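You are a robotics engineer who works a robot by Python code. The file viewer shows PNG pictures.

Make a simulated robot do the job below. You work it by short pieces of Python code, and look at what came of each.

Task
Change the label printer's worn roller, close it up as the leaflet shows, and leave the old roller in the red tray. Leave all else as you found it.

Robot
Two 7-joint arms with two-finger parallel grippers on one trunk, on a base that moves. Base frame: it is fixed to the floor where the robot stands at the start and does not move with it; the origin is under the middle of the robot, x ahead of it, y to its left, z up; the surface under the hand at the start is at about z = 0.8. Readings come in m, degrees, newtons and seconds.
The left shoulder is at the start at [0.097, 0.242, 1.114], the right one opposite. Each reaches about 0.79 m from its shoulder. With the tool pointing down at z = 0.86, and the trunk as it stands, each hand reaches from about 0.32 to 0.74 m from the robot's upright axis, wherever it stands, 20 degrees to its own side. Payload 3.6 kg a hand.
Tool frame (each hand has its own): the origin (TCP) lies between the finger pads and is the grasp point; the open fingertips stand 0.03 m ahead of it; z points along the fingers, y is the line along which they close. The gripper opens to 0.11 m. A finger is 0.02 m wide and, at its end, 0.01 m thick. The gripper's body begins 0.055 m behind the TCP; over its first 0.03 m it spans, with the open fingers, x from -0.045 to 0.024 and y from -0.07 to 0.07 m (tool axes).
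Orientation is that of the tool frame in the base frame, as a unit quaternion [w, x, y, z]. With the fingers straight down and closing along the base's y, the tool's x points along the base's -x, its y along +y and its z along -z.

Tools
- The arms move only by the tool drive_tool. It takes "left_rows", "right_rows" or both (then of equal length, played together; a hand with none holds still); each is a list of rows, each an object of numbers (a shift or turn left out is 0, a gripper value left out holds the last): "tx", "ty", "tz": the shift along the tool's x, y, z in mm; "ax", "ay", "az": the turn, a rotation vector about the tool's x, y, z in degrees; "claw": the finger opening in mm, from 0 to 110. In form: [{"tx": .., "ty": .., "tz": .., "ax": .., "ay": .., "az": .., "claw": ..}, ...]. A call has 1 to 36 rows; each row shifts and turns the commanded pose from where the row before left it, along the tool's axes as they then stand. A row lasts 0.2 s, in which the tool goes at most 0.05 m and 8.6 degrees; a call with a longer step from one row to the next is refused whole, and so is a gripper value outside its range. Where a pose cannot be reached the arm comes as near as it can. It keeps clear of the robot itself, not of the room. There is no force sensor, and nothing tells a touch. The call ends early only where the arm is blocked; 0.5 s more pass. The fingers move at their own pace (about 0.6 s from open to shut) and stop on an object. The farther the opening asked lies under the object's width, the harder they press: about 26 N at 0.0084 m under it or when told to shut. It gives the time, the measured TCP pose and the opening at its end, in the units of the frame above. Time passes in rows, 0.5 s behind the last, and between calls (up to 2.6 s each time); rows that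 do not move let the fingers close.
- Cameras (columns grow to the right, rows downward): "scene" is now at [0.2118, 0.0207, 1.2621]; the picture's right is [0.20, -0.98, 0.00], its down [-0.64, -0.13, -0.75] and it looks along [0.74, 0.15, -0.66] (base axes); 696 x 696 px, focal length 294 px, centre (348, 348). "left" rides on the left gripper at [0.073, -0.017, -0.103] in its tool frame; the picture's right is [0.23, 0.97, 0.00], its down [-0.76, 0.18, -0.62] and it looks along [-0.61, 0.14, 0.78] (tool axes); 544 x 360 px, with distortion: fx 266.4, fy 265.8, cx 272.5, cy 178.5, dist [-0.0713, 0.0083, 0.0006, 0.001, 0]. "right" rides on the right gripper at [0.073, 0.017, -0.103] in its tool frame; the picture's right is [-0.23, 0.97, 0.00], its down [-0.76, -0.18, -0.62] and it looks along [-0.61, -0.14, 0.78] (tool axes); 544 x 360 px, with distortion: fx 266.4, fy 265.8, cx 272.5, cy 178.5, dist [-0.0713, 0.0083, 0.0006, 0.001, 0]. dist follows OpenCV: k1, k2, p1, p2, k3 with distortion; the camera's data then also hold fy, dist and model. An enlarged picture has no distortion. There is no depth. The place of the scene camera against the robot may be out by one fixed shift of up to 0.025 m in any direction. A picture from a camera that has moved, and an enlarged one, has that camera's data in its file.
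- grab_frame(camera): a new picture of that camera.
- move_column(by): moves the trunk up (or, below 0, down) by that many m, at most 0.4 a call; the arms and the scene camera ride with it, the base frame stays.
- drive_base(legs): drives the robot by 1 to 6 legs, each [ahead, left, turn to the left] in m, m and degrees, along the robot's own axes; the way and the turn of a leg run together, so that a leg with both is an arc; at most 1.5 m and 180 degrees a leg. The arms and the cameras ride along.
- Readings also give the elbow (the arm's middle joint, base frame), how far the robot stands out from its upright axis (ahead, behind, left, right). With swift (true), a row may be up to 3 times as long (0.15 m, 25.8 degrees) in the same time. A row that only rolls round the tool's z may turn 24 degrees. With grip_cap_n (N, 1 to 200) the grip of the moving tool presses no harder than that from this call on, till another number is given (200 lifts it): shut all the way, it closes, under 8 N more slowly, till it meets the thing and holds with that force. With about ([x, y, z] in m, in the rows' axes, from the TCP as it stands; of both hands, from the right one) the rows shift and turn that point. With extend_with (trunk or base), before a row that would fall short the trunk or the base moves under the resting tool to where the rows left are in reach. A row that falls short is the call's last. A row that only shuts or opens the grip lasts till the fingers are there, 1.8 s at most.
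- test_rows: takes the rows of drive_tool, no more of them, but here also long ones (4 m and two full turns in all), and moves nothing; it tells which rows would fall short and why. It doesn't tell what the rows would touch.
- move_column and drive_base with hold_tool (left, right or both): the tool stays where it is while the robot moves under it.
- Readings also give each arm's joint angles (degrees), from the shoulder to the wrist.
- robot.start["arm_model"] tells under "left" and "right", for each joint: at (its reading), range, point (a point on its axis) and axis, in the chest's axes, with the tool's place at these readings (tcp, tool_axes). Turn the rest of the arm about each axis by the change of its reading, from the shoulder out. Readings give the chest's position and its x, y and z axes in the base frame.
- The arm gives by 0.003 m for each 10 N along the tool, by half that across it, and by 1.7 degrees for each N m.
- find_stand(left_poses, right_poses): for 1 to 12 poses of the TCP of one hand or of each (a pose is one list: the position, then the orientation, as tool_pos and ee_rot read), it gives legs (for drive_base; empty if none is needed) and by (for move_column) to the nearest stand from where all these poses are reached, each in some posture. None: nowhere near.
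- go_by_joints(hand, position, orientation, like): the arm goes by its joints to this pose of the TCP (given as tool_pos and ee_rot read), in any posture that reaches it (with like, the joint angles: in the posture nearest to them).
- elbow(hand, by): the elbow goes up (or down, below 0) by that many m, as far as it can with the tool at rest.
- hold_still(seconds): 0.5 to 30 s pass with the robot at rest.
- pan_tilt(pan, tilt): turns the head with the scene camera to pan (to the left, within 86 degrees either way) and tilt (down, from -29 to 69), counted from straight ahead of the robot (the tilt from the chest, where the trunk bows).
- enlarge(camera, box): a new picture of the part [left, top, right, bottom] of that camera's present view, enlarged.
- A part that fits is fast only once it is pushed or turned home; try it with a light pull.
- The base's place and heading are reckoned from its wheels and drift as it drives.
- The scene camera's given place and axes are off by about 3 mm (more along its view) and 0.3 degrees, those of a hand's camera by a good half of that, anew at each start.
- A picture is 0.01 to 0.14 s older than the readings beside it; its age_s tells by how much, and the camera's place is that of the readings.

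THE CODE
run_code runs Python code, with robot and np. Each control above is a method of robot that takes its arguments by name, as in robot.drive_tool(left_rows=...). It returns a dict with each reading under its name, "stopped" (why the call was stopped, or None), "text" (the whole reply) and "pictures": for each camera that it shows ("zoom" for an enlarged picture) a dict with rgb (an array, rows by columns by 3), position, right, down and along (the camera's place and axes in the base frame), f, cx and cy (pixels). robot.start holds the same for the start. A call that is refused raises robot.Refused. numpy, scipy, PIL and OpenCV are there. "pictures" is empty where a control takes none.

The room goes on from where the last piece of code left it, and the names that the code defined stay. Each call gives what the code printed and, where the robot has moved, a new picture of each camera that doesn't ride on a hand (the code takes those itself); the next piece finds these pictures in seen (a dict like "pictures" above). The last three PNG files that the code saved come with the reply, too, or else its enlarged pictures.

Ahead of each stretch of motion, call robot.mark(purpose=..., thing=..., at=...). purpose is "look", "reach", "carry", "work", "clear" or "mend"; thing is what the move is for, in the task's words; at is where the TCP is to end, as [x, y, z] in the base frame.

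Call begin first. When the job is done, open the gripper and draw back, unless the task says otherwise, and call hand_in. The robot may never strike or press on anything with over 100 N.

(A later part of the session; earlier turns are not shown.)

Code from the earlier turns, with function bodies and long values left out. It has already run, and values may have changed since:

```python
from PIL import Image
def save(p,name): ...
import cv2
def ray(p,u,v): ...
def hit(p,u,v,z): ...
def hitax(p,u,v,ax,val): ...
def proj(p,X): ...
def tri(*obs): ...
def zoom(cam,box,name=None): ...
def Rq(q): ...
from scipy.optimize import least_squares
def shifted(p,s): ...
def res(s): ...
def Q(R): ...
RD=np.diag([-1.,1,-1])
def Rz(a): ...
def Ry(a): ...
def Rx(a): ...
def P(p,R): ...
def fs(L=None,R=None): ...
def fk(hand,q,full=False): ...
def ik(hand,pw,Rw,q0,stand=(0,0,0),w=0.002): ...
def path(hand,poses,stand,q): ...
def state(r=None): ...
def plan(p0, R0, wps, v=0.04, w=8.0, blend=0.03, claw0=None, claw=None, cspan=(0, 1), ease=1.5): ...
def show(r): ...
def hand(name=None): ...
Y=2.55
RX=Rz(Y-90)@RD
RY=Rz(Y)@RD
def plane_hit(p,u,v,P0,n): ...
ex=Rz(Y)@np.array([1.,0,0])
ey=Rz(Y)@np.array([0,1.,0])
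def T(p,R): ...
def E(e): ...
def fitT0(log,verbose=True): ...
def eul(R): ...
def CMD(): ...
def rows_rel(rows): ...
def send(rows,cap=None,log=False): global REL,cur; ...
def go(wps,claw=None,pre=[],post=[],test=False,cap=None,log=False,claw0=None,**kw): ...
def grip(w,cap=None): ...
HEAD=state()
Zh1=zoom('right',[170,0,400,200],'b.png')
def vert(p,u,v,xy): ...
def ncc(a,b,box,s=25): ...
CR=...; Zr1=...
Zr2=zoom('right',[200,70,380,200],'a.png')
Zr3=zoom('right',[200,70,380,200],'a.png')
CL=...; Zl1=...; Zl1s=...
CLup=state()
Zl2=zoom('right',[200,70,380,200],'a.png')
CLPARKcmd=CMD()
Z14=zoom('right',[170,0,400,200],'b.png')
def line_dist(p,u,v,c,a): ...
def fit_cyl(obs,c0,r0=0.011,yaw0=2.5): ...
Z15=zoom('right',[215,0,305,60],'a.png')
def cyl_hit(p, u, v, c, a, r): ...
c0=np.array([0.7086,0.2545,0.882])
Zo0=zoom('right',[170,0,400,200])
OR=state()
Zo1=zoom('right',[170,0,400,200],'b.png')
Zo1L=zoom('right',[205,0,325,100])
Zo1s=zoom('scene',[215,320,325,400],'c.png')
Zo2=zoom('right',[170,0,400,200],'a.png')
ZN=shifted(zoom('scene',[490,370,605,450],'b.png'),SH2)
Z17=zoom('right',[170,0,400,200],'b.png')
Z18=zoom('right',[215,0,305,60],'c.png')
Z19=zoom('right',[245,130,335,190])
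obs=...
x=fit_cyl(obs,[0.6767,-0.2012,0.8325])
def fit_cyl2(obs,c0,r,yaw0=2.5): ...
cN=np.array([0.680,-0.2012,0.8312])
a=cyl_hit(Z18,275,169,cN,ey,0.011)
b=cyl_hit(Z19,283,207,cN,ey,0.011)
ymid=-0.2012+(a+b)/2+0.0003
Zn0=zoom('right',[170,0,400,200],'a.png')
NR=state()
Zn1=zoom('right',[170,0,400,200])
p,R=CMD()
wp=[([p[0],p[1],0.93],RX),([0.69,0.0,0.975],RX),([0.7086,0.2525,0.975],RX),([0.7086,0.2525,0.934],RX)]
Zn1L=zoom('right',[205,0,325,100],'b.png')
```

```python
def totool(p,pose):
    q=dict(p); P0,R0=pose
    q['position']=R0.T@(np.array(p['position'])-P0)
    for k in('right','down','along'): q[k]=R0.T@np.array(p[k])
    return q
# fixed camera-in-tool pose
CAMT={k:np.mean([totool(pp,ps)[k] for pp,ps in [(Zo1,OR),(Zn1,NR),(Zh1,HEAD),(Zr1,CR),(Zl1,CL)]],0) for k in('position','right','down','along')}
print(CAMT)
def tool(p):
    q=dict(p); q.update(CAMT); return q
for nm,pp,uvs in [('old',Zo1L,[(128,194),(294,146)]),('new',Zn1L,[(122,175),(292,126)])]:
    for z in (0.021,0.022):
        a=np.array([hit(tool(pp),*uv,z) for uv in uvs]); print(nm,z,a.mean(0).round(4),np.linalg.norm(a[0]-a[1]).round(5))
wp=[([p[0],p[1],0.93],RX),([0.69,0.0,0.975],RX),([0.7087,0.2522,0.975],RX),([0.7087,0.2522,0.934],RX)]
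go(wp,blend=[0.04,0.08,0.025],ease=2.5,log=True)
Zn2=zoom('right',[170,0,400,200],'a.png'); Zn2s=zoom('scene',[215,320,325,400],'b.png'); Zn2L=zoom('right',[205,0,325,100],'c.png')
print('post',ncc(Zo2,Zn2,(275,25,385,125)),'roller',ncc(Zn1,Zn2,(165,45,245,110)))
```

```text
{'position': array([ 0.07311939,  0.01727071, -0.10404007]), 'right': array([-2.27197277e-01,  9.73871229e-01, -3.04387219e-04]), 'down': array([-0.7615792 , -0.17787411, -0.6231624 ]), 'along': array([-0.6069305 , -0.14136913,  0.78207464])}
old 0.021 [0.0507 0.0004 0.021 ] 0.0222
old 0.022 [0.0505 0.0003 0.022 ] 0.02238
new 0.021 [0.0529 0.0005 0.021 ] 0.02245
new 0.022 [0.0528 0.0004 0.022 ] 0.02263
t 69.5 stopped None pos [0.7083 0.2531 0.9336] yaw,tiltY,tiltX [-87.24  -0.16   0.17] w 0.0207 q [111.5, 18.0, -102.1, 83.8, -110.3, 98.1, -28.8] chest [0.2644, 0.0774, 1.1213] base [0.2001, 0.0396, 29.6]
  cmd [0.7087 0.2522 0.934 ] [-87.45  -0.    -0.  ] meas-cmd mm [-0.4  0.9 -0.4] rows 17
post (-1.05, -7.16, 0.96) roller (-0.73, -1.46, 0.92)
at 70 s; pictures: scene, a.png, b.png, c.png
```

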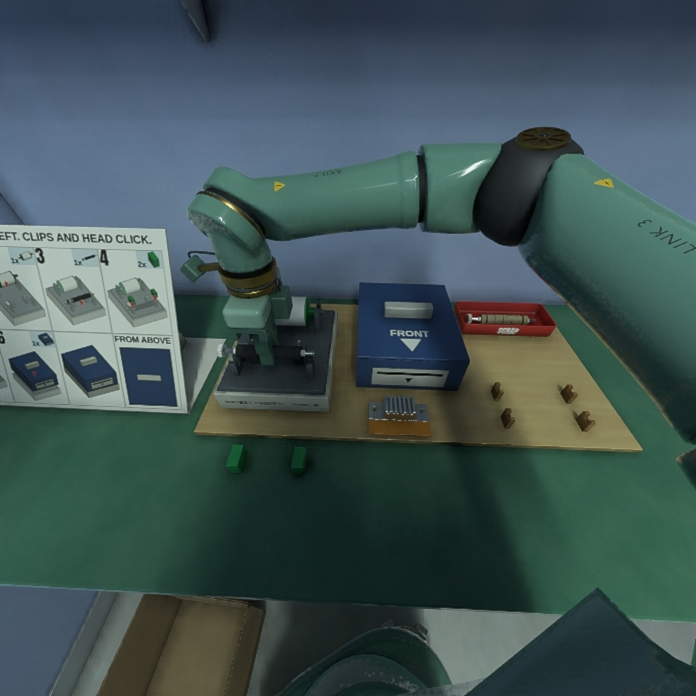

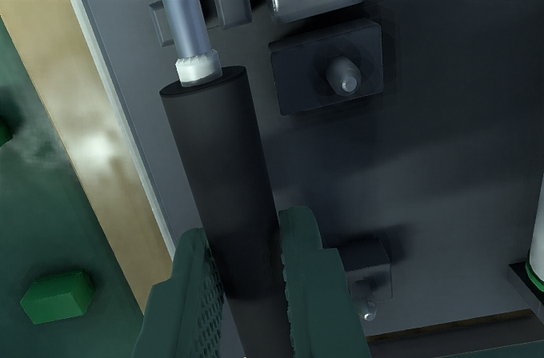

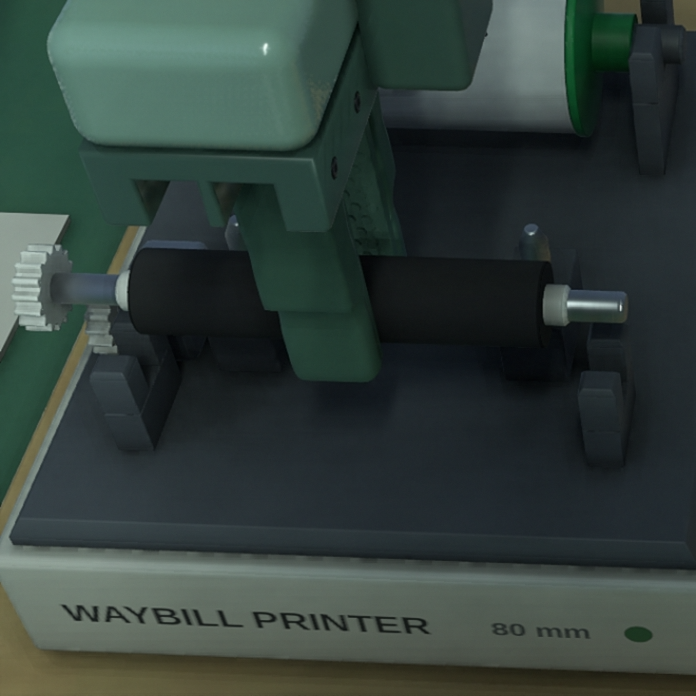

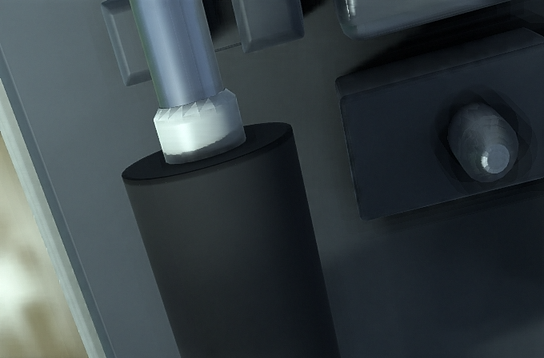

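```python
robot.mark(purpose='carry',thing="new roller into its brackets",at=[0.7087,0.2522,0.902])
go([([0.7088,0.2521,0.902],RX)],v=0.006,ease=1.5)
Zn3=zoom('right',[170,0,400,200],'a.png'); Zn3s=zoom('scene',[215,320,325,400],'b.png'); Zn3L=zoom('right',[205,0,325,100],'c.png')
print('post',ncc(Zo1,Zn3,(275,40,405,150)),'roller',ncc(Zn1,Zn3,(165,45,245,110)))
```

```text
t 71.2 stopped None pos [0.7086 0.2534 0.9023] yaw,tiltY,tiltX [-87.41  -0.16   0.  ] w 0.0207 q [108.2, 17.7, -103.1, 83.5, -111.9, 95.2, -27.2] chest [0.2645, 0.0772, 1.1213] base [0.2002, 0.0396, 29.6]
  cmd [0.7088 0.2521 0.902 ] [-87.45  -0.    -0.  ] meas-cmd mm [-0.2  1.3  0.3] rows 7
post (-0.2, -9.81, 0.939) roller (-0.17, -0.25, 0.856)
at 71 s; pictures: scene, a.png, b.png, c.png
```

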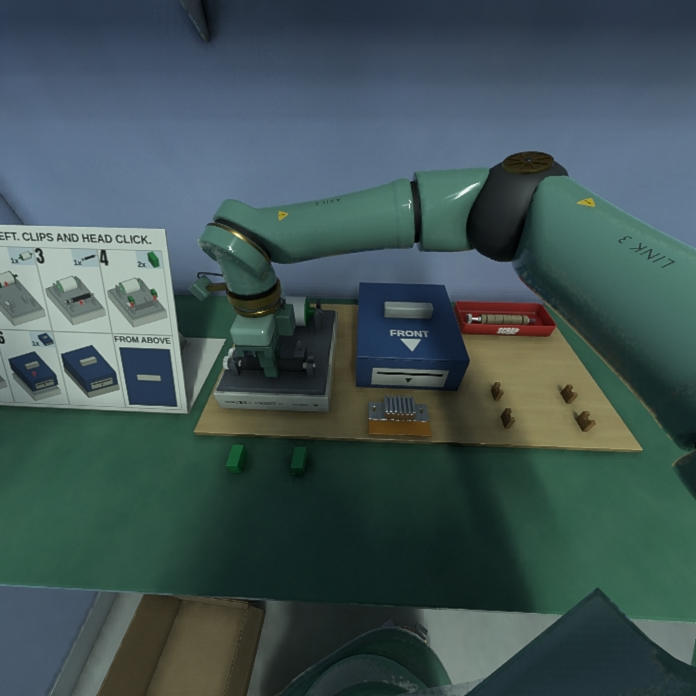

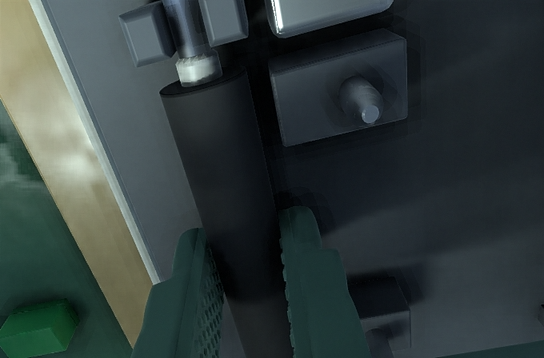

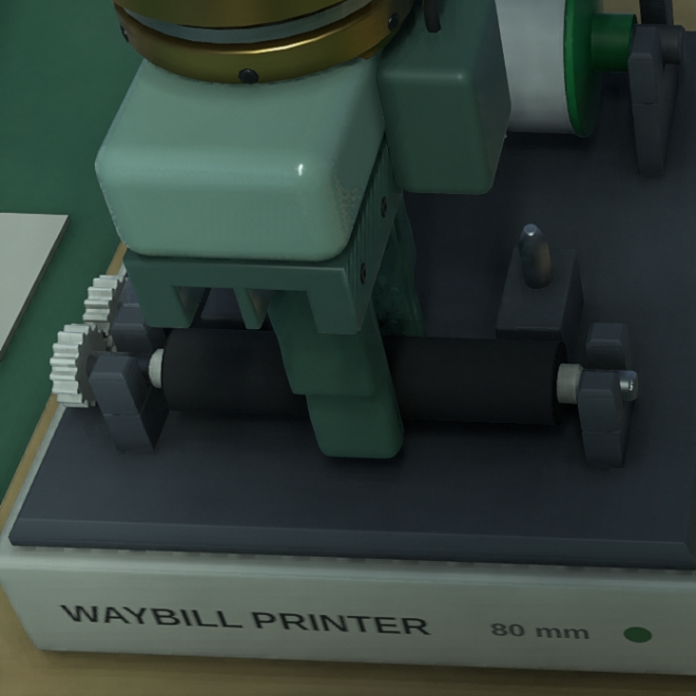

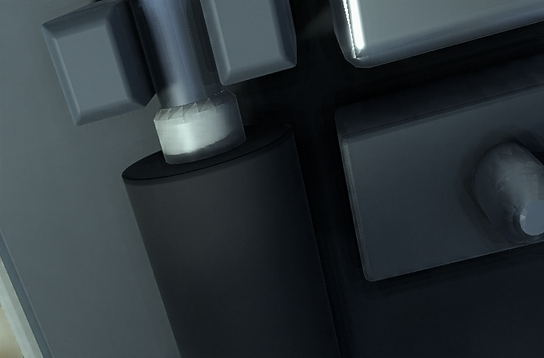

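```python
robot.mark(purpose='work',thing="new roller",at=[0.7088,0.2521,0.9005])
send([{'tz':1.8},{}])
Zn4s=zoom('scene',[215,320,325,400])
robot.mark(purpose='clear',thing="new roller",at=[0.7088,0.2521,0.96])
grip(34)
Zn5=zoom('right',[170,0,400,200],'a.png'); Zn5s=zoom('scene',[215,320,325,400],'b.png'); Zn5L=zoom('right',[205,0,325,100],'c.png')
for nm,zz in (('held',Zn3s),('pressed',Zn4s),('free',Zn5s)):
    print(nm,'gear',ncc(Zo1s,zz,(45,320,92,410),10),'brL',ncc(Zo1s,zz,(95,385,165,455),10),'endR',ncc(Zo1s,zz,(618,364,645,400),10),'brR',ncc(Zo1s,zz,(575,410,635,470),10))
```

```text
t 71.6 stopped None pos [0.7085 0.2535 0.9021] yaw,tiltY,tiltX [-87.41  -0.16   0.  ] w 0.0207 q [108.2, 17.6, -103.1, 83.3, -111.9, 95.2, -27.3] chest [0.2643, 0.0771, 1.1214] base [0.2002, 0.0396, 29.6]
  cmd [0.7088 0.2521 0.9002] [-87.45  -0.    -0.  ] meas-cmd mm [-0.3  1.4  1.9] rows 2
t 72.7 stopped None pos [0.7079 0.2521 0.9025] yaw,tiltY,tiltX [-87.41  -0.16   0.  ] w 0.0338 q [108.0, 17.6, -103.2, 83.4, -112.0, 95.1, -27.2] chest [0.2644, 0.0773, 1.1213] base [0.2001, 0.0396, 29.6]
  cmd [0.7088 0.2521 0.9002] [-87.45  -0.    -0.  ] meas-cmd mm [-0.9 -0.   2.3] rows 1
held gear (1.11, 3.08, 0.926) brL (1.86, 1.31, 0.89) endR (-0.89, 2.62, 0.96) brR (-0.48, 2.33, 0.953)
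pressed gear (0.82, 5.0, 0.924) brL (2.11, 2.56, 0.892) endR (-2.12, 3.01, 0.921) brR (-0.92, 1.58, 0.96)
free gear (1.63, 4.66, 0.917) brL (2.85, 2.23, 0.898) endR (-1.16, 2.47, 0.905) brR (0.07, 1.72, 0.971)
at 73 s; pictures: scene, a.png, b.png, c.png
```

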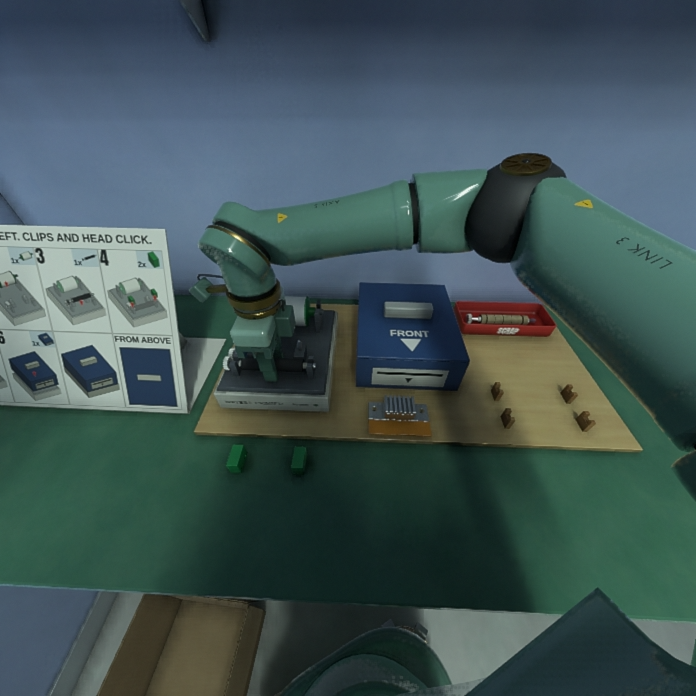

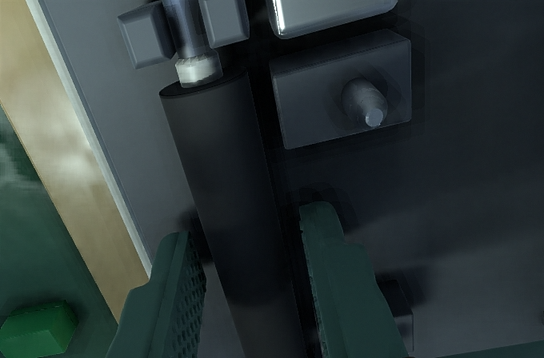

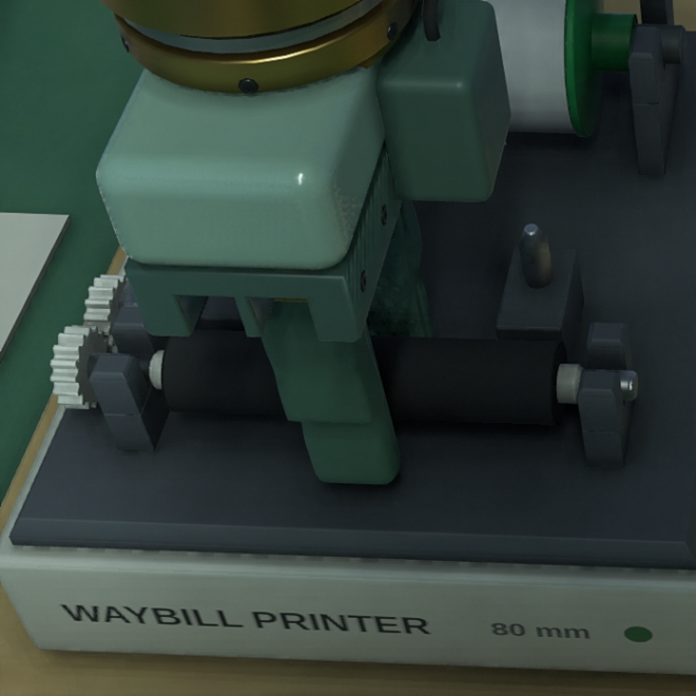

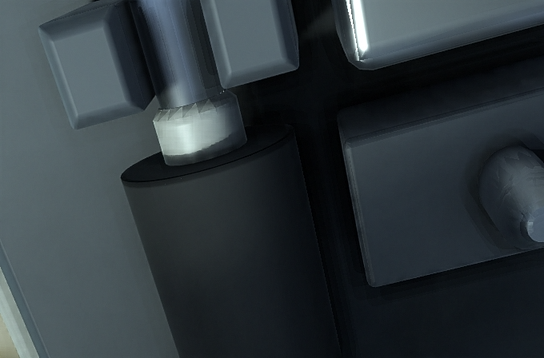

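```python
robot.mark(purpose='reach',thing="left clip",at=list(CLPARKcmd[0]))
p,R=CMD(); q=CLPARKcmd[0]
wp=[([p[0],p[1],0.965],RX),([0.63,0.272,0.965],Rz(Y-40)@RD),([q[0],q[1],0.915],RY),([q[0],q[1],0.875],RY)]
go(wp,blend=[0.022,0.04,0.02],claw=32,log=True)
Zg=zoom('right',[200,50,380,180],'a.png')
for z in (0.826,):
    print([proj(Zg,np.r_[q[:2],z]+ex*a+ey*b).round() for a,b in [(-.016,-.008),(-.016,.008),(.016,.008),(.016,-.008)]])
Zs=zoom('scene',[215,320,325,400],'b.png')
```

```text
t 76.2 stopped None pos [0.5746 0.2848 0.8742] yaw,tiltY,tiltX [ 2.86 -0.12 -0.11] w 0.0331 q [109.6, 5.7, -107.7, 95.1, -109.1, 86.4, -91.0] chest [0.2643, 0.0774, 1.1213] base [0.2002, 0.0396, 29.6]
  cmd [0.575 0.285 0.875] [ 2.55 -0.   -0.  ] meas-cmd mm [-0.4 -0.2 -0.8] rows 15
[array([166., 140.]), array([237., 125.]), array([264., 250.]), array([201., 262.])]
at 76 s; pictures: scene, a.png, b.png
```

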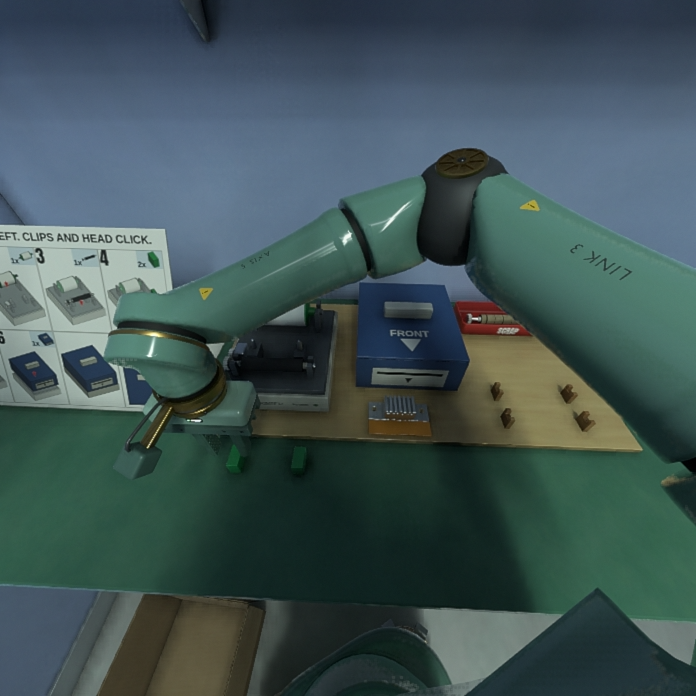

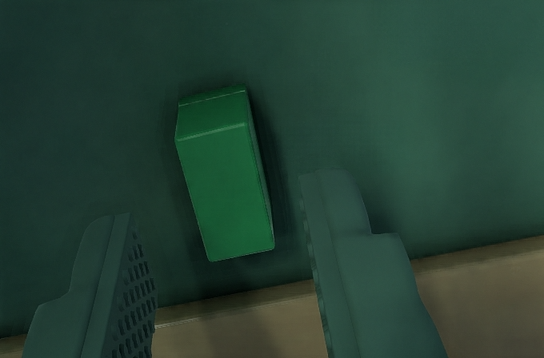

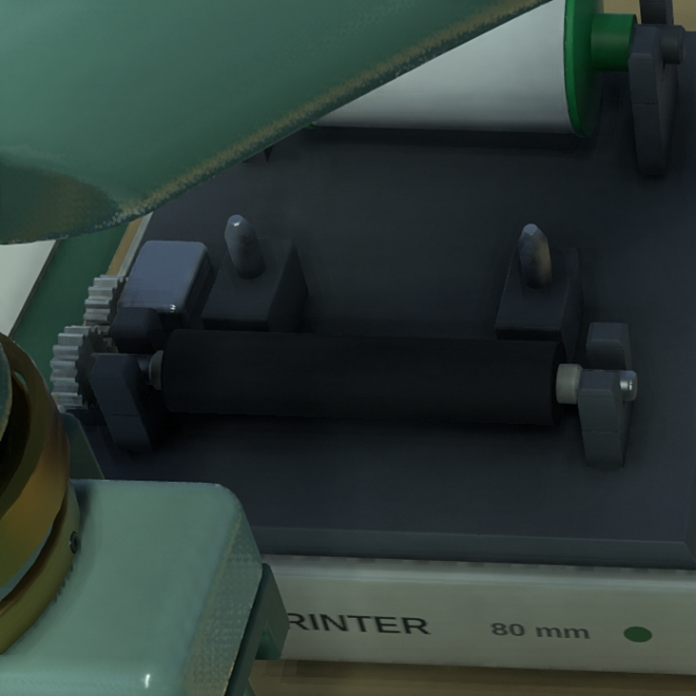

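```python
c=np.array([hit(Zg,*uv,0.826) for uv in [(175,140),(246,124),(275,249),(208,262)]]); print(c.mean(0).round(4))
go([([0.5752,0.2865,0.8403],RY)],claw=28,v=0.016,log=True)
grip(0)
Zl5=zoom('right',[200,70,380,200],'a.png'); save(Zl1,'b.png')
print(ncc(Zl1,Zl5,(165,85,250,170)))
```

```text
[0.5753 0.2871 0.826 ]
t 77.7 stopped None pos [0.5758 0.2871 0.8406] yaw,tiltY,tiltX [2.98 0.23 0.22] w 0.028 q [105.8, 5.0, -109.8, 93.4, -111.4, 83.1, -89.7] chest [0.2643, 0.0773, 1.1213] base [0.2002, 0.0396, 29.6]
  cmd [0.5752 0.2865 0.8403] [ 2.55 -0.   -0.  ] meas-cmd mm [0.6 0.6 0.3] rows 4
t 78.4 stopped None pos [0.5754 0.2876 0.8404] yaw,tiltY,tiltX [2.98 0.23 0.22] w 0.0158 q [105.8, 4.8, -109.8, 93.3, -111.4, 83.1, -89.8] chest [0.2644, 0.0774, 1.1213] base [0.2002, 0.0396, 29.6]
  cmd [0.5752 0.2865 0.8403] [ 2.55 -0.   -0.  ] meas-cmd mm [0.2 1.1 0.1] rows 1
(-2.85, -5.03, 0.744)
at 78 s; pictures: scene, a.png, b.png
```

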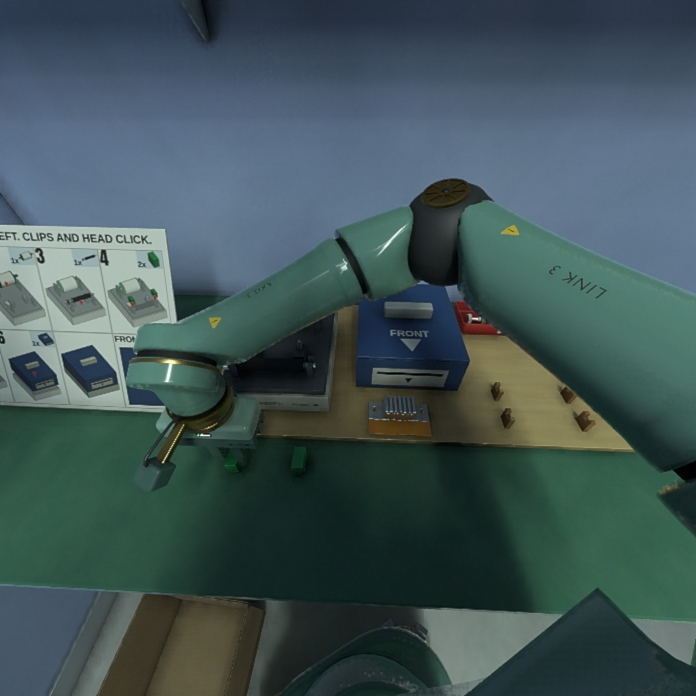

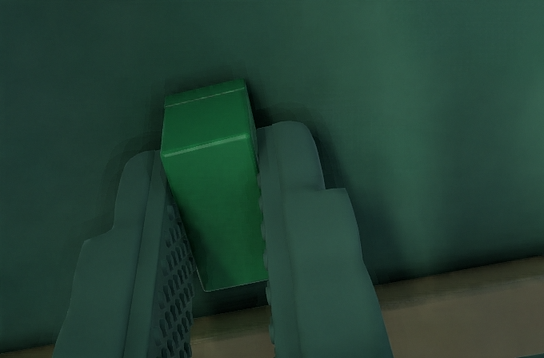

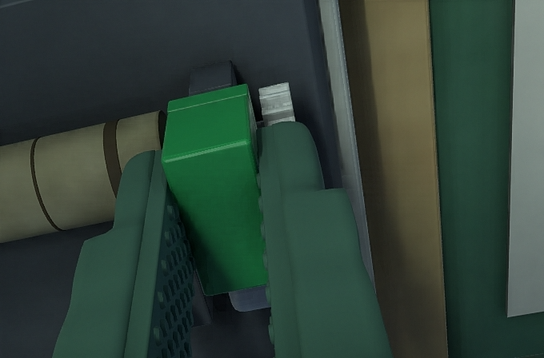

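```python
robot.mark(purpose='carry',thing="left clip",at=[0.7078,0.3162,0.928])
p,R=CMD()
wp=[([p[0],p[1],0.945],RY),([0.708,0.316,0.975],RY),([0.708,0.316,0.941],RY)]
go(wp,blend=[0.06,0.02],ease=2,log=True)
Zl6=zoom('right',[200,70,380,200],'a.png'); Zl6s=zoom('scene',[205,330,265,390],'b.png')
print(ncc(Zl5,Zl6,(165,85,250,170)))
```

```text
t 80.6 stopped None pos [0.7097 0.317  0.9423] yaw,tiltY,tiltX [2.98 0.23 0.22] w 0.0158 q [114.5, 4.2, -108.1, 65.5, -100.2, 95.5, -124.4] chest [0.2657, 0.0767, 1.1203] base [0.2001, 0.0396, 29.6]
  cmd [0.708 0.316 0.941] [ 2.55 -0.   -0.  ] meas-cmd mm [1.7 1.  1.3] rows 9
(0.04, -0.27, 0.646)
at 81 s; pictures: scene, a.png, b.png
```

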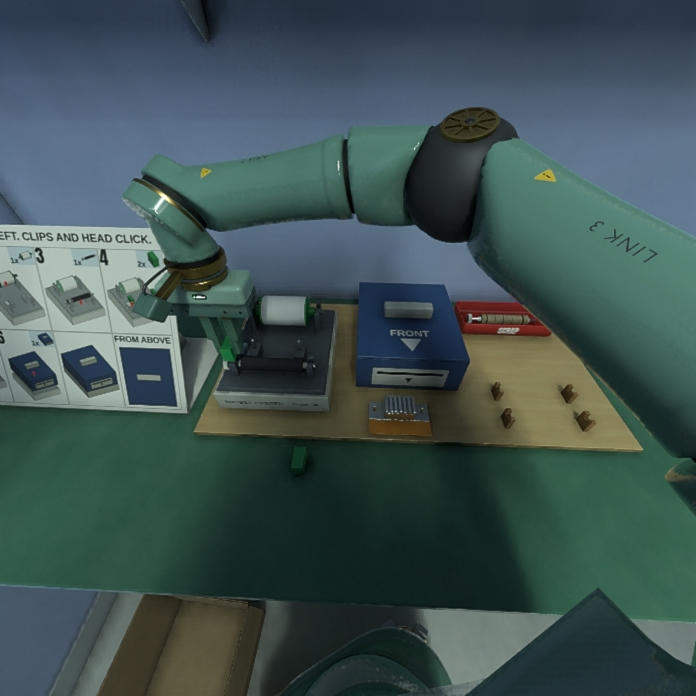

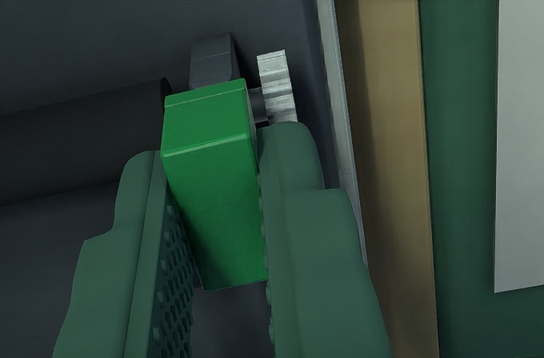

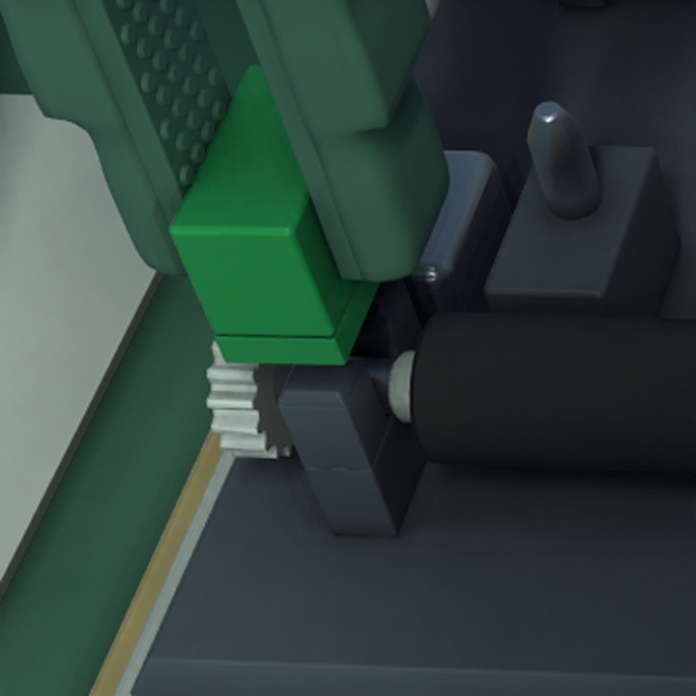

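```python
def crop(p,box,s=4):
    a=np.asarray(p['rgb']).astype(np.uint8)[box[1]:box[3],box[0]:box[2]]
    a=cv2.resize(a,None,fx=s,fy=s,interpolation=cv2.INTER_CUBIC).astype(float)
    return np.clip(255*(a/255)**0.7*1.2,0,255).astype(np.uint8)
box=(150,10,290,170)
Image.fromarray(np.hstack([crop(z,box,3) for z in (Zl1,Zl6,Zl2)])).save('a.png')
def rect(p,z,xr,yr,res=0.0001):
    # top view in the tool frame at tool depth z
    q=tool(p); xs=np.arange(xr[0],xr[1],res); ys=np.arange(yr[0],yr[1],res)
    X,Yy=np.meshgrid(xs,ys,indexing='ij'); Pp=np.stack([X,Yy,np.full_like(X,z)],-1)-q['position']
    u=q['f']*(Pp@q['right'])/(Pp@q['along'])+q['cx']; v=q['f']*(Pp@q['down'])/(Pp@q['along'])+q['cy']
    return {'rgb':cv2.remap(np.asarray(p['rgb']).astype(np.uint8),u.astype(np.float32),v.astype(np.float32),cv2.INTER_CUBIC)}
dz=state()[0][2]-CL[0][2]
for nm,z,d in (('seated',Zl1,0),('up',Zl2,CLup[0][2]-CL[0][2]),('now',Zl6,dz)):
    print(nm,d)
A=rect(Zl1,0.065,(0.0,0.03),(-0.015,0.015)); Bq=rect(Zl6,0.065+dz,(0.0,0.03),(-0.015,0.015)); C=rect(Zl2,0.065+0.0275,(0.0,0.03),(-0.015,0.015))
Image.fromarray(np.hstack([crop(z,(0,0,300,300),1) for z in (A,Bq,C)])).save('b.png')
```

```text
seated 0
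up 0.02729999999999999
now 0.01429999999999998
at 81 s; pictures: a.png, b.png
```

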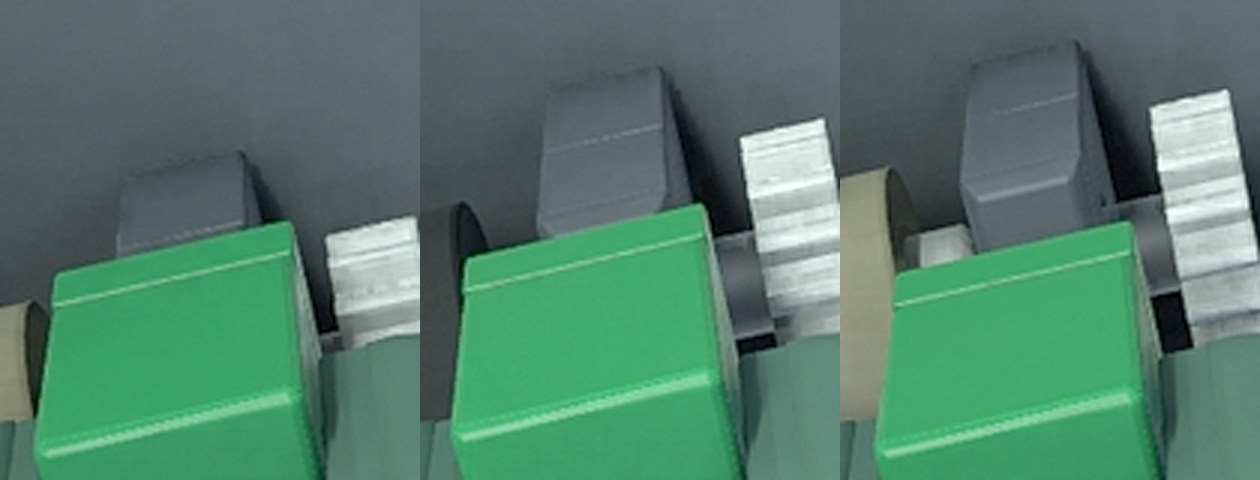

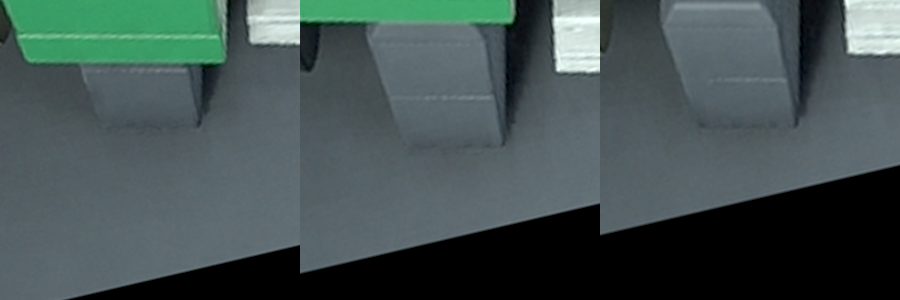

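```python
robot.mark(purpose='work',thing="left clip",at=[0.707,0.3162,0.925])
p,R=CMD()
go([(p+[-0.0012,0.0002,-0.004],RY),([p[0]-0.0012,p[1]+0.0002,0.924],RY)],v=0.004,blend=0.002,ease=1,post=[{}])
Zl7=zoom('right',[200,70,380,200],'a.png'); Zl7s=zoom('scene',[205,330,265,390],'b.png')
print('in hand',ncc(Zl5,Zl7,(165,85,250,170)))
print('clip',ncc(Zl1s,Zl7s,(200,290,340,440),40),'bracket',ncc(Zl1s,Zl7s,(300,455,410,540),20),'pin',ncc(Zl1s,Zl7s,(510,90,620,230),20))
```

```text
t 82.1 stopped None pos [0.7073 0.3163 0.9278] yaw,tiltY,tiltX [ 2.86 -0.11  0.23] w 0.0158 q [113.0, 4.2, -108.4, 65.9, -100.9, 93.7, -123.1] chest [0.2654, 0.0762, 1.1205] base [0.2002, 0.0396, 29.6]
  cmd [0.7068 0.3162 0.924 ] [ 2.55 -0.   -0.  ] meas-cmd mm [0.5 0.1 3.8] rows 7
in hand (0.53, -0.28, 0.731)
clip (3.4, 5.86, 0.889) bracket (1.22, 4.0, 0.985) pin (0.29, 5.54, 0.946)
at 82 s; pictures: scene, a.png, b.png
```

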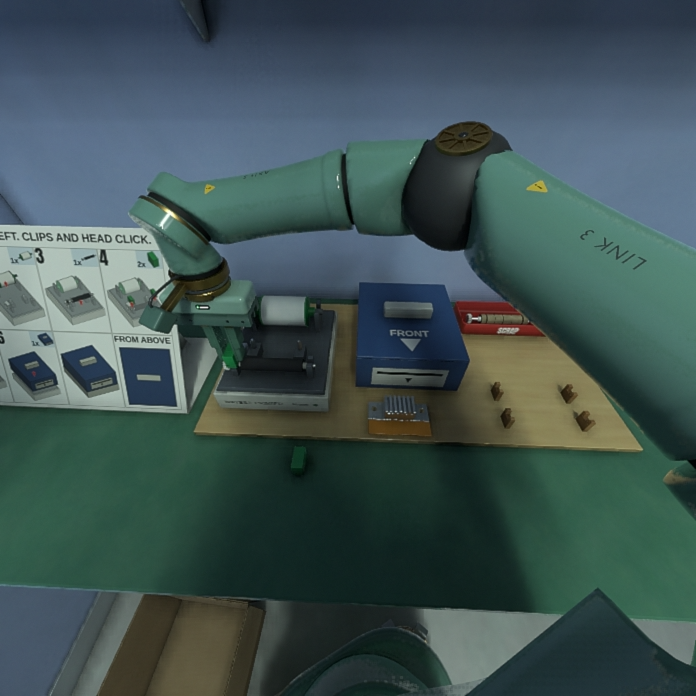

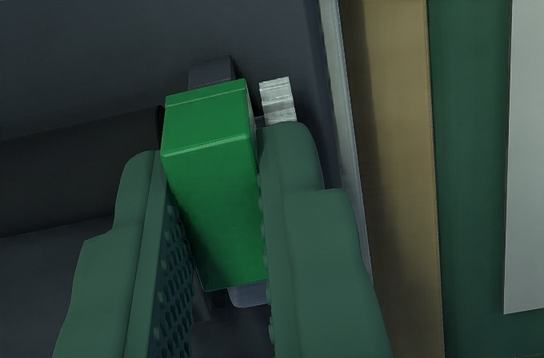

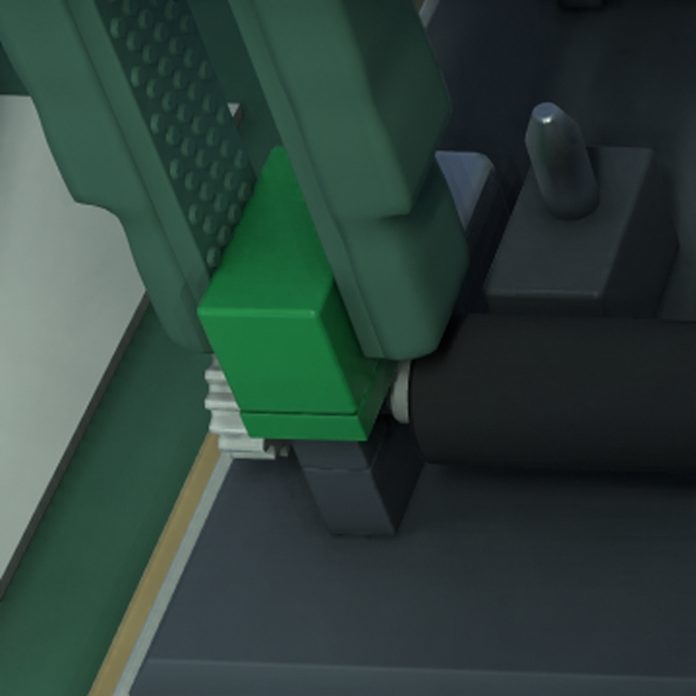

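```python
robot.mark(purpose='work',thing="left clip, light pull",at=[0.7068,0.3162,0.9295])
send([{'tz':-3.0},{'tz':-2.6},{}])
Zl8=zoom('right',[200,70,380,200],'a.png'); Zl8s=zoom('scene',[205,330,265,390],'b.png')
print('in hand',ncc(Zl7,Zl8,(165,85,250,170)),'gear',ncc(Zl7,Zl8,(255,70,296,120)))
print('clip',ncc(Zl7s,Zl8s,(200,290,340,440),40),'bracket',ncc(Zl7s,Zl8s,(300,455,410,540),20),'finger',ncc(Zl7s,Zl8s,(60,150,190,350),30))
```

```text
t 82.8 stopped None pos [0.7074 0.3163 0.9278] yaw,tiltY,tiltX [2.86 0.   0.11] w 0.0158 q [113.2, 4.3, -108.4, 66.1, -100.9, 93.9, -123.1] chest [0.2659, 0.0782, 1.12] base [0.2002, 0.0396, 29.6]
  cmd [0.7068 0.3162 0.9296] [ 2.55 -0.   -0.  ] meas-cmd mm [ 0.6  0.1 -1.8] rows 3
in hand (0.14, -0.0, 0.987) gear (0.22, 0.13, 0.989)
clip (0.62, -0.6, 0.99) bracket (0.87, -0.31, 0.985) finger (0.37, -1.31, 0.998)
at 83 s; pictures: scene, a.png, b.png
```

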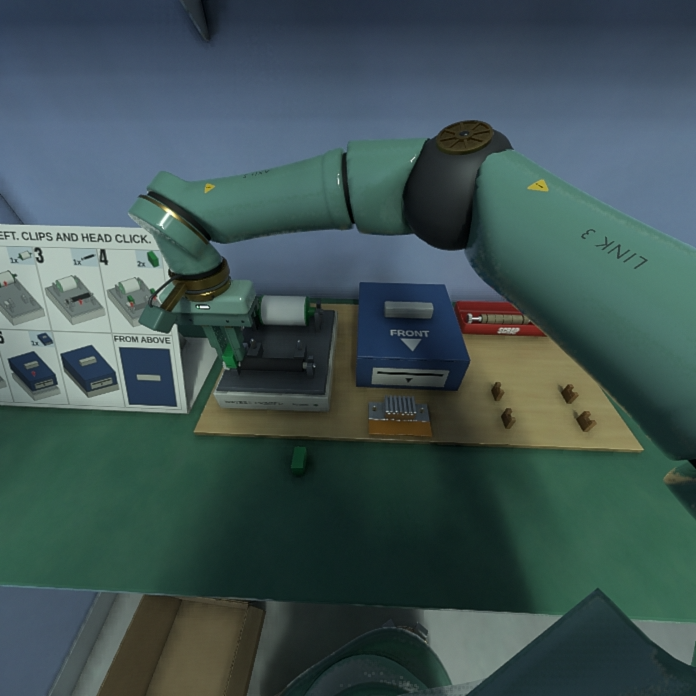

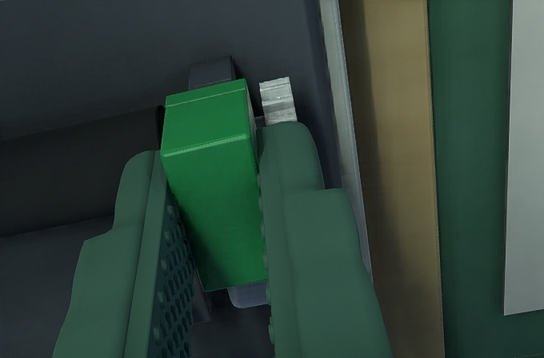

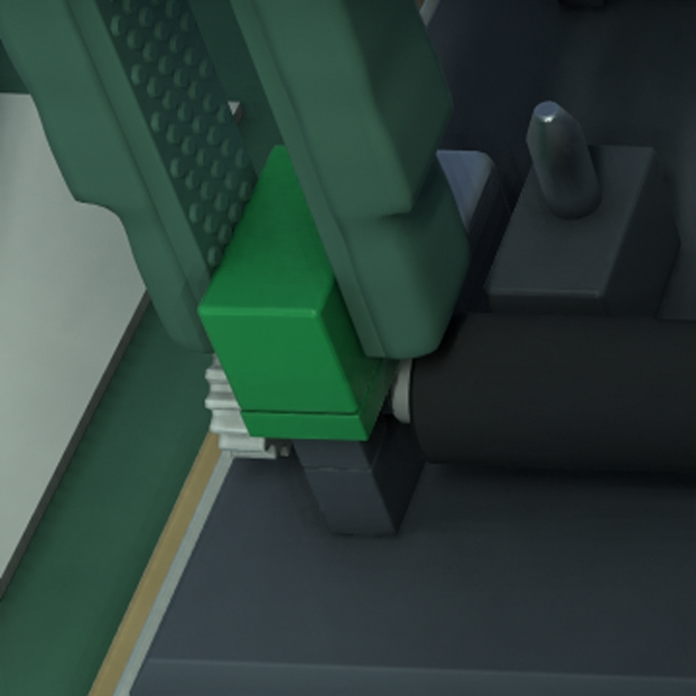

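```python
robot.mark(purpose='clear',thing="left clip",at=[0.7068,0.3162,0.97])
grip(30)
Zl9=zoom('right',[200,70,380,200],'a.png'); Zl9s=zoom('scene',[205,330,265,390],'b.png')
print('clip in hand cam',ncc(Zl8,Zl9,(165,85,250,170)),'gear',ncc(Zl8,Zl9,(255,70,296,110)))
print('clip',ncc(Zl8s,Zl9s,(200,290,340,440),40),'bracket',ncc(Zl8s,Zl9s,(300,455,410,540),20))
for d in (0,0.001): print(proj(tool(Zl8),[0.017,0,0.014+d]),proj(tool(Zl8),[0.017+d,0,0.014]))
```

```text
t 83.5 stopped None pos [0.7072 0.3183 0.9313] yaw,tiltY,tiltX [2.29 0.   0.23] w 0.0294 q [113.4, 4.1, -108.4, 65.9, -100.7, 94.2, -122.8] chest [0.2655, 0.0781, 1.1202] base [0.2001, 0.0396, 29.6]
  cmd [0.7068 0.3162 0.9296] [ 2.55 -0.   -0.  ] meas-cmd mm [0.4 2.1 1.7] rows 1
clip in hand cam (-4.06, -2.36, 0.802) gear (-4.55, -1.89, 0.965)
clip (2.88, -0.54, 0.976) bracket (2.77, -0.27, 0.984)
[200.55050099 145.26203694] [200.55050099 145.26203694]
[200.68670256 142.74641515] [199.17177334 140.27195221]
at 84 s; pictures: scene, a.png, b.png
```

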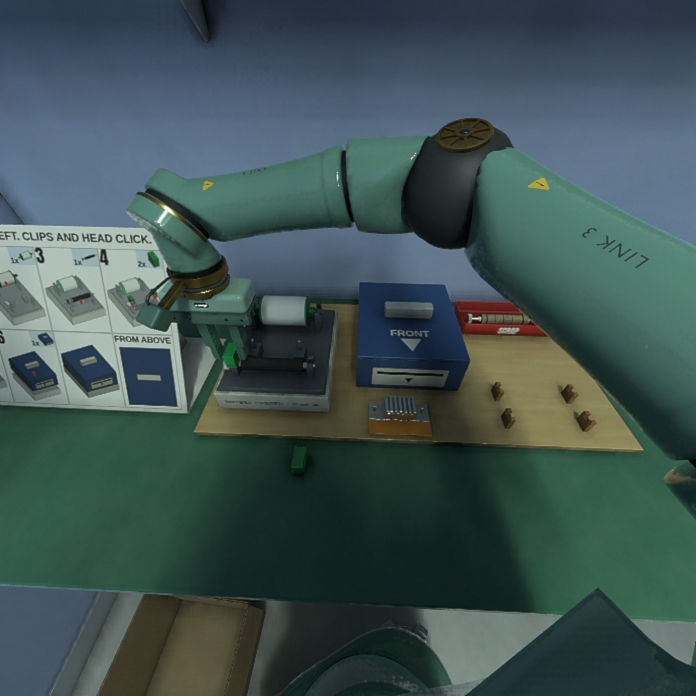

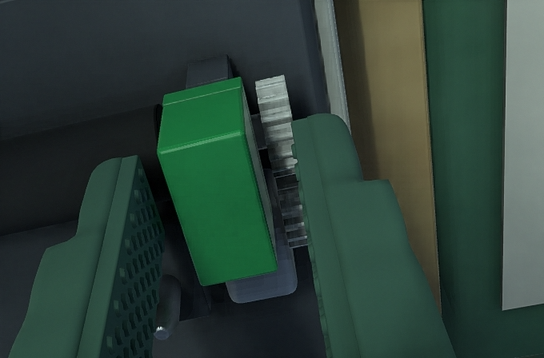

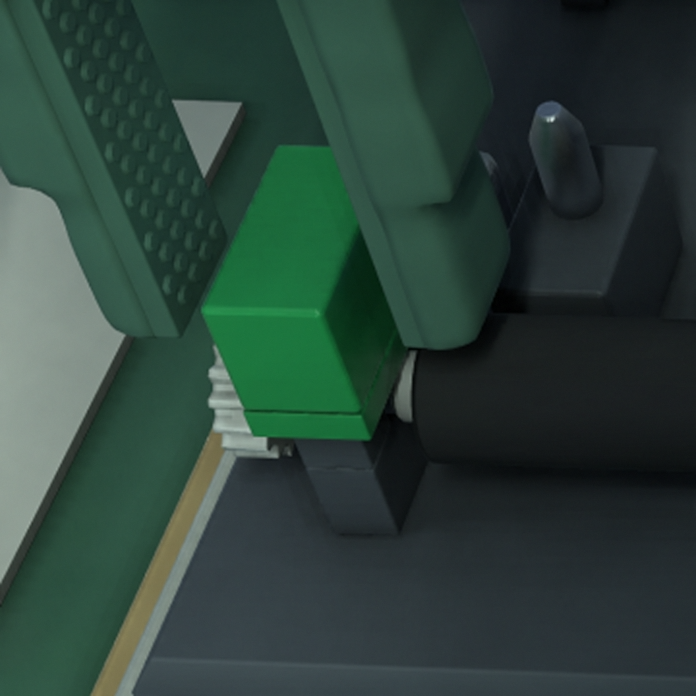

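```python
robot.mark(purpose='reach',thing="right clip",at=[0.58,0.1905,0.8403])
p,R=CMD()
wp=[([p[0],p[1],0.975],RY),([0.58,0.1905,0.945],RY),([0.58,0.1905,0.875],RY)]
go(wp,blend=[0.022,0.04],claw=32,log=True)
Zg=zoom('right',[200,50,380,180],'a.png')
q=np.array([0.58,0.1905])
print([proj(Zg,np.r_[q[:2],0.826]+ex*a+ey*b).round() for a,b in [(-.016,-.008),(-.016,.008),(.016,.008),(.016,-.008)]])
```

```text
t 85.7 stopped None pos [0.5806 0.1914 0.8747] yaw,tiltY,tiltX [ 2.41 -0.35 -0.11] w 0.0316 q [111.6, 21.5, -109.3, 116.7, -114.4, 85.9, -84.0] chest [0.2647, 0.0749, 1.1197] base [0.2002, 0.0396, 29.6]
  cmd [0.58   0.1905 0.875 ] [ 2.55  0.   -0.  ] meas-cmd mm [ 0.6  0.9 -0.3] rows 9
[array([168., 130.]), array([238., 114.]), array([267., 240.]), array([203., 252.])]
at 86 s; pictures: scene, a.png
```

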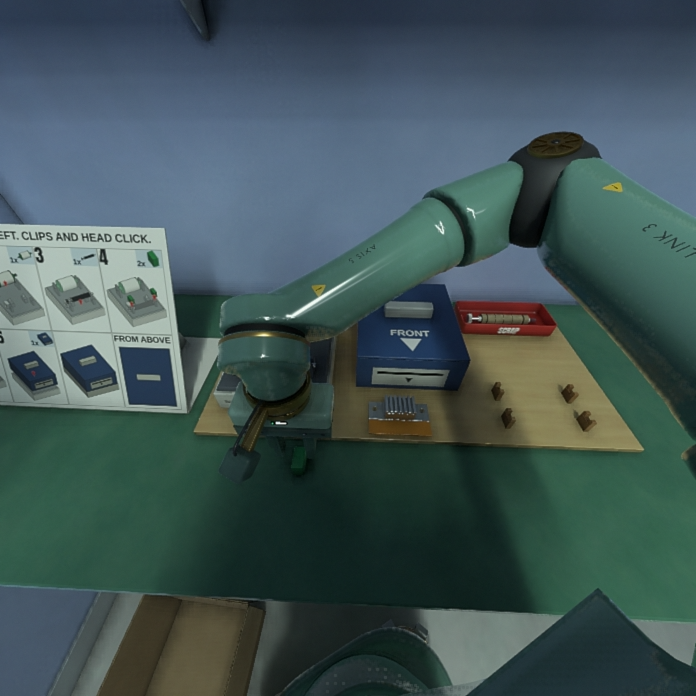

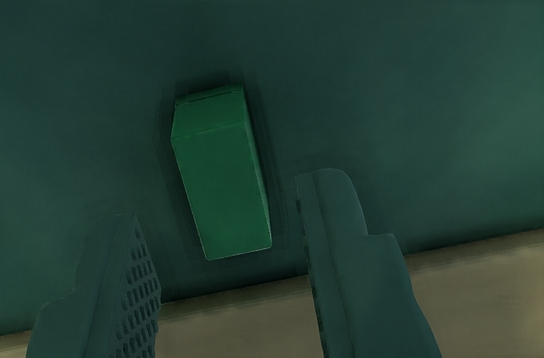

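```python
go([([0.5796,0.1912,0.8403],RY)],claw=28,v=0.016,log=True)
grip(0)
Zr5=zoom('right',[200,70,380,200])
box=(140,70,290,310)
Image.fromarray(np.hstack([crop(z,box,3) for z in (Zr1,Zr5)])).save('a.png')
print(ncc(Zr3,Zr5,(165,85,252,170)))
```

```text
t 87.0 stopped None pos [0.5808 0.1917 0.8402] yaw,tiltY,tiltX [ 2.98 -0.11  0.23] w 0.029 q [107.6, 20.8, -111.9, 115.4, -118.3, 82.6, -82.4] chest [0.2648, 0.0749, 1.1197] base [0.2002, 0.0396, 29.6]
  cmd [0.5796 0.1912 0.8403] [ 2.55  0.   -0.  ] meas-cmd mm [ 1.2  0.5 -0.1] rows 4
t 87.5 stopped None pos [0.5812 0.192  0.8407] yaw,tiltY,tiltX [ 2.29 -0.23  0.12] w 0.0159 q [107.6, 20.8, -111.8, 115.3, -118.3, 82.7, -82.1] chest [0.2648, 0.075, 1.1196] base [0.2002, 0.0396, 29.6]
  cmd [0.5796 0.1912 0.8403] [ 2.55  0.   -0.  ] meas-cmd mm [1.6 0.8 0.4] rows 1
(-0.73, -2.08, 0.966)
at 88 s; pictures: scene, a.png
```

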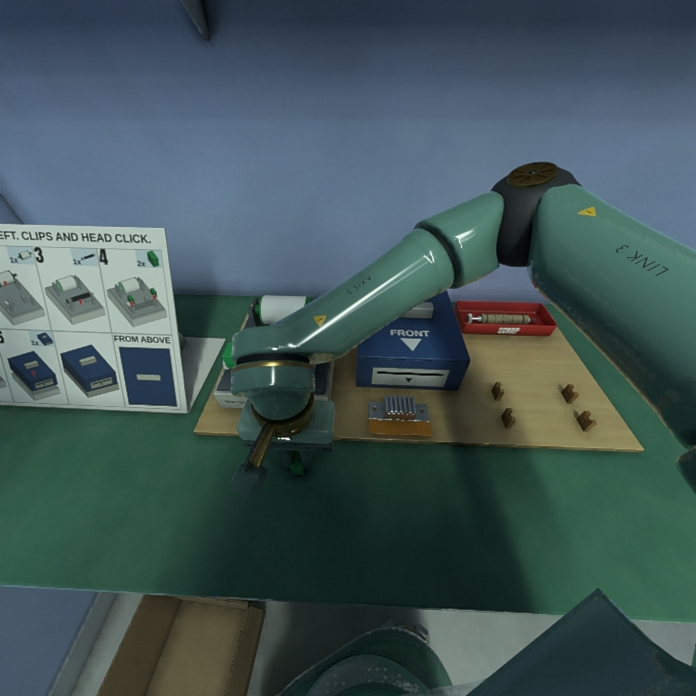

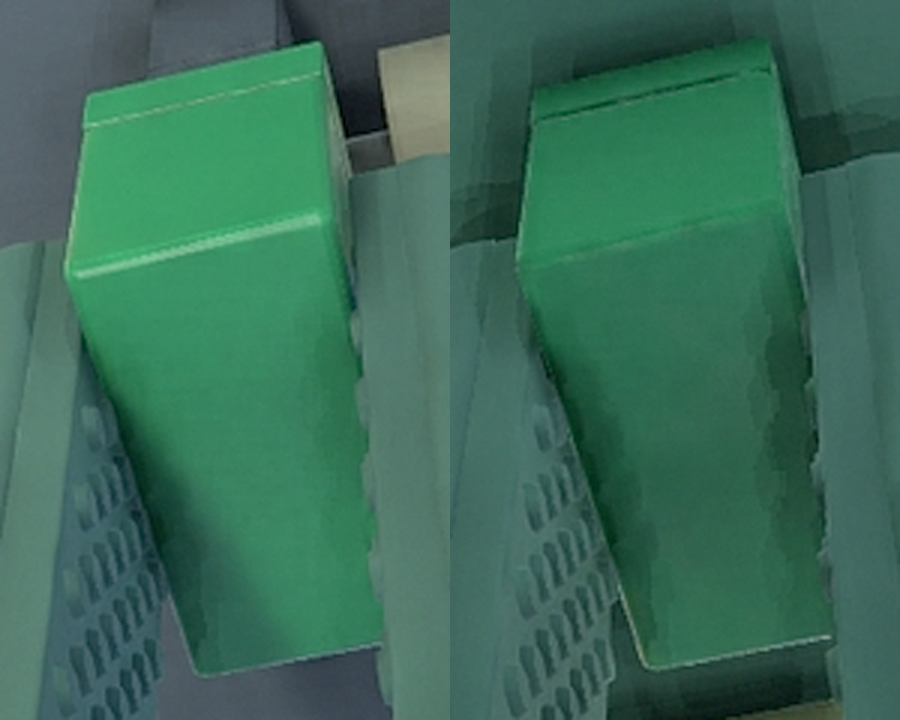

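```python
robot.mark(purpose='carry',thing="right clip",at=[0.7114,0.1908,0.927])
p,R=CMD()
wp=[([p[0],p[1],0.945],RY),([0.7114,0.1908,0.975],RY),([0.7114,0.1908,0.941],RY)]
go(wp,blend=[0.06,0.02],ease=2,log=True)
Zr6=zoom('right',[200,70,380,200],'a.png'); Zr6s=zoom('scene',[280,330,340,390],'b.png')
dz=state()[0][2]-0.9275
A=rect(Zr1,0.0645,(0.0,0.03),(-0.015,0.015)); Bq=rect(Zr6,0.0645+dz,(0.0,0.03),(-0.015,0.015)); C=rect(Zr2,0.0645+0.028,(0.0,0.03),(-0.015,0.015))
Image.fromarray(np.hstack([crop(z,(0,0,300,300),1) for z in (A,Bq,C)])).save('c.png')
```

```text
t 89.7 stopped None pos [0.7125 0.1907 0.9413] yaw,tiltY,tiltX [ 2.29 -0.23  0.12] w 0.0159 q [119.1, 28.3, -109.6, 97.3, -104.1, 91.8, -115.1] chest [0.2648, 0.0749, 1.1197] base [0.2001, 0.0396, 29.6]
  cmd [0.7114 0.1908 0.941 ] [ 2.55  0.   -0.  ] meas-cmd mm [ 1.1 -0.1  0.3] rows 9
at 90 s; pictures: scene, a.png, b.png, c.png
```

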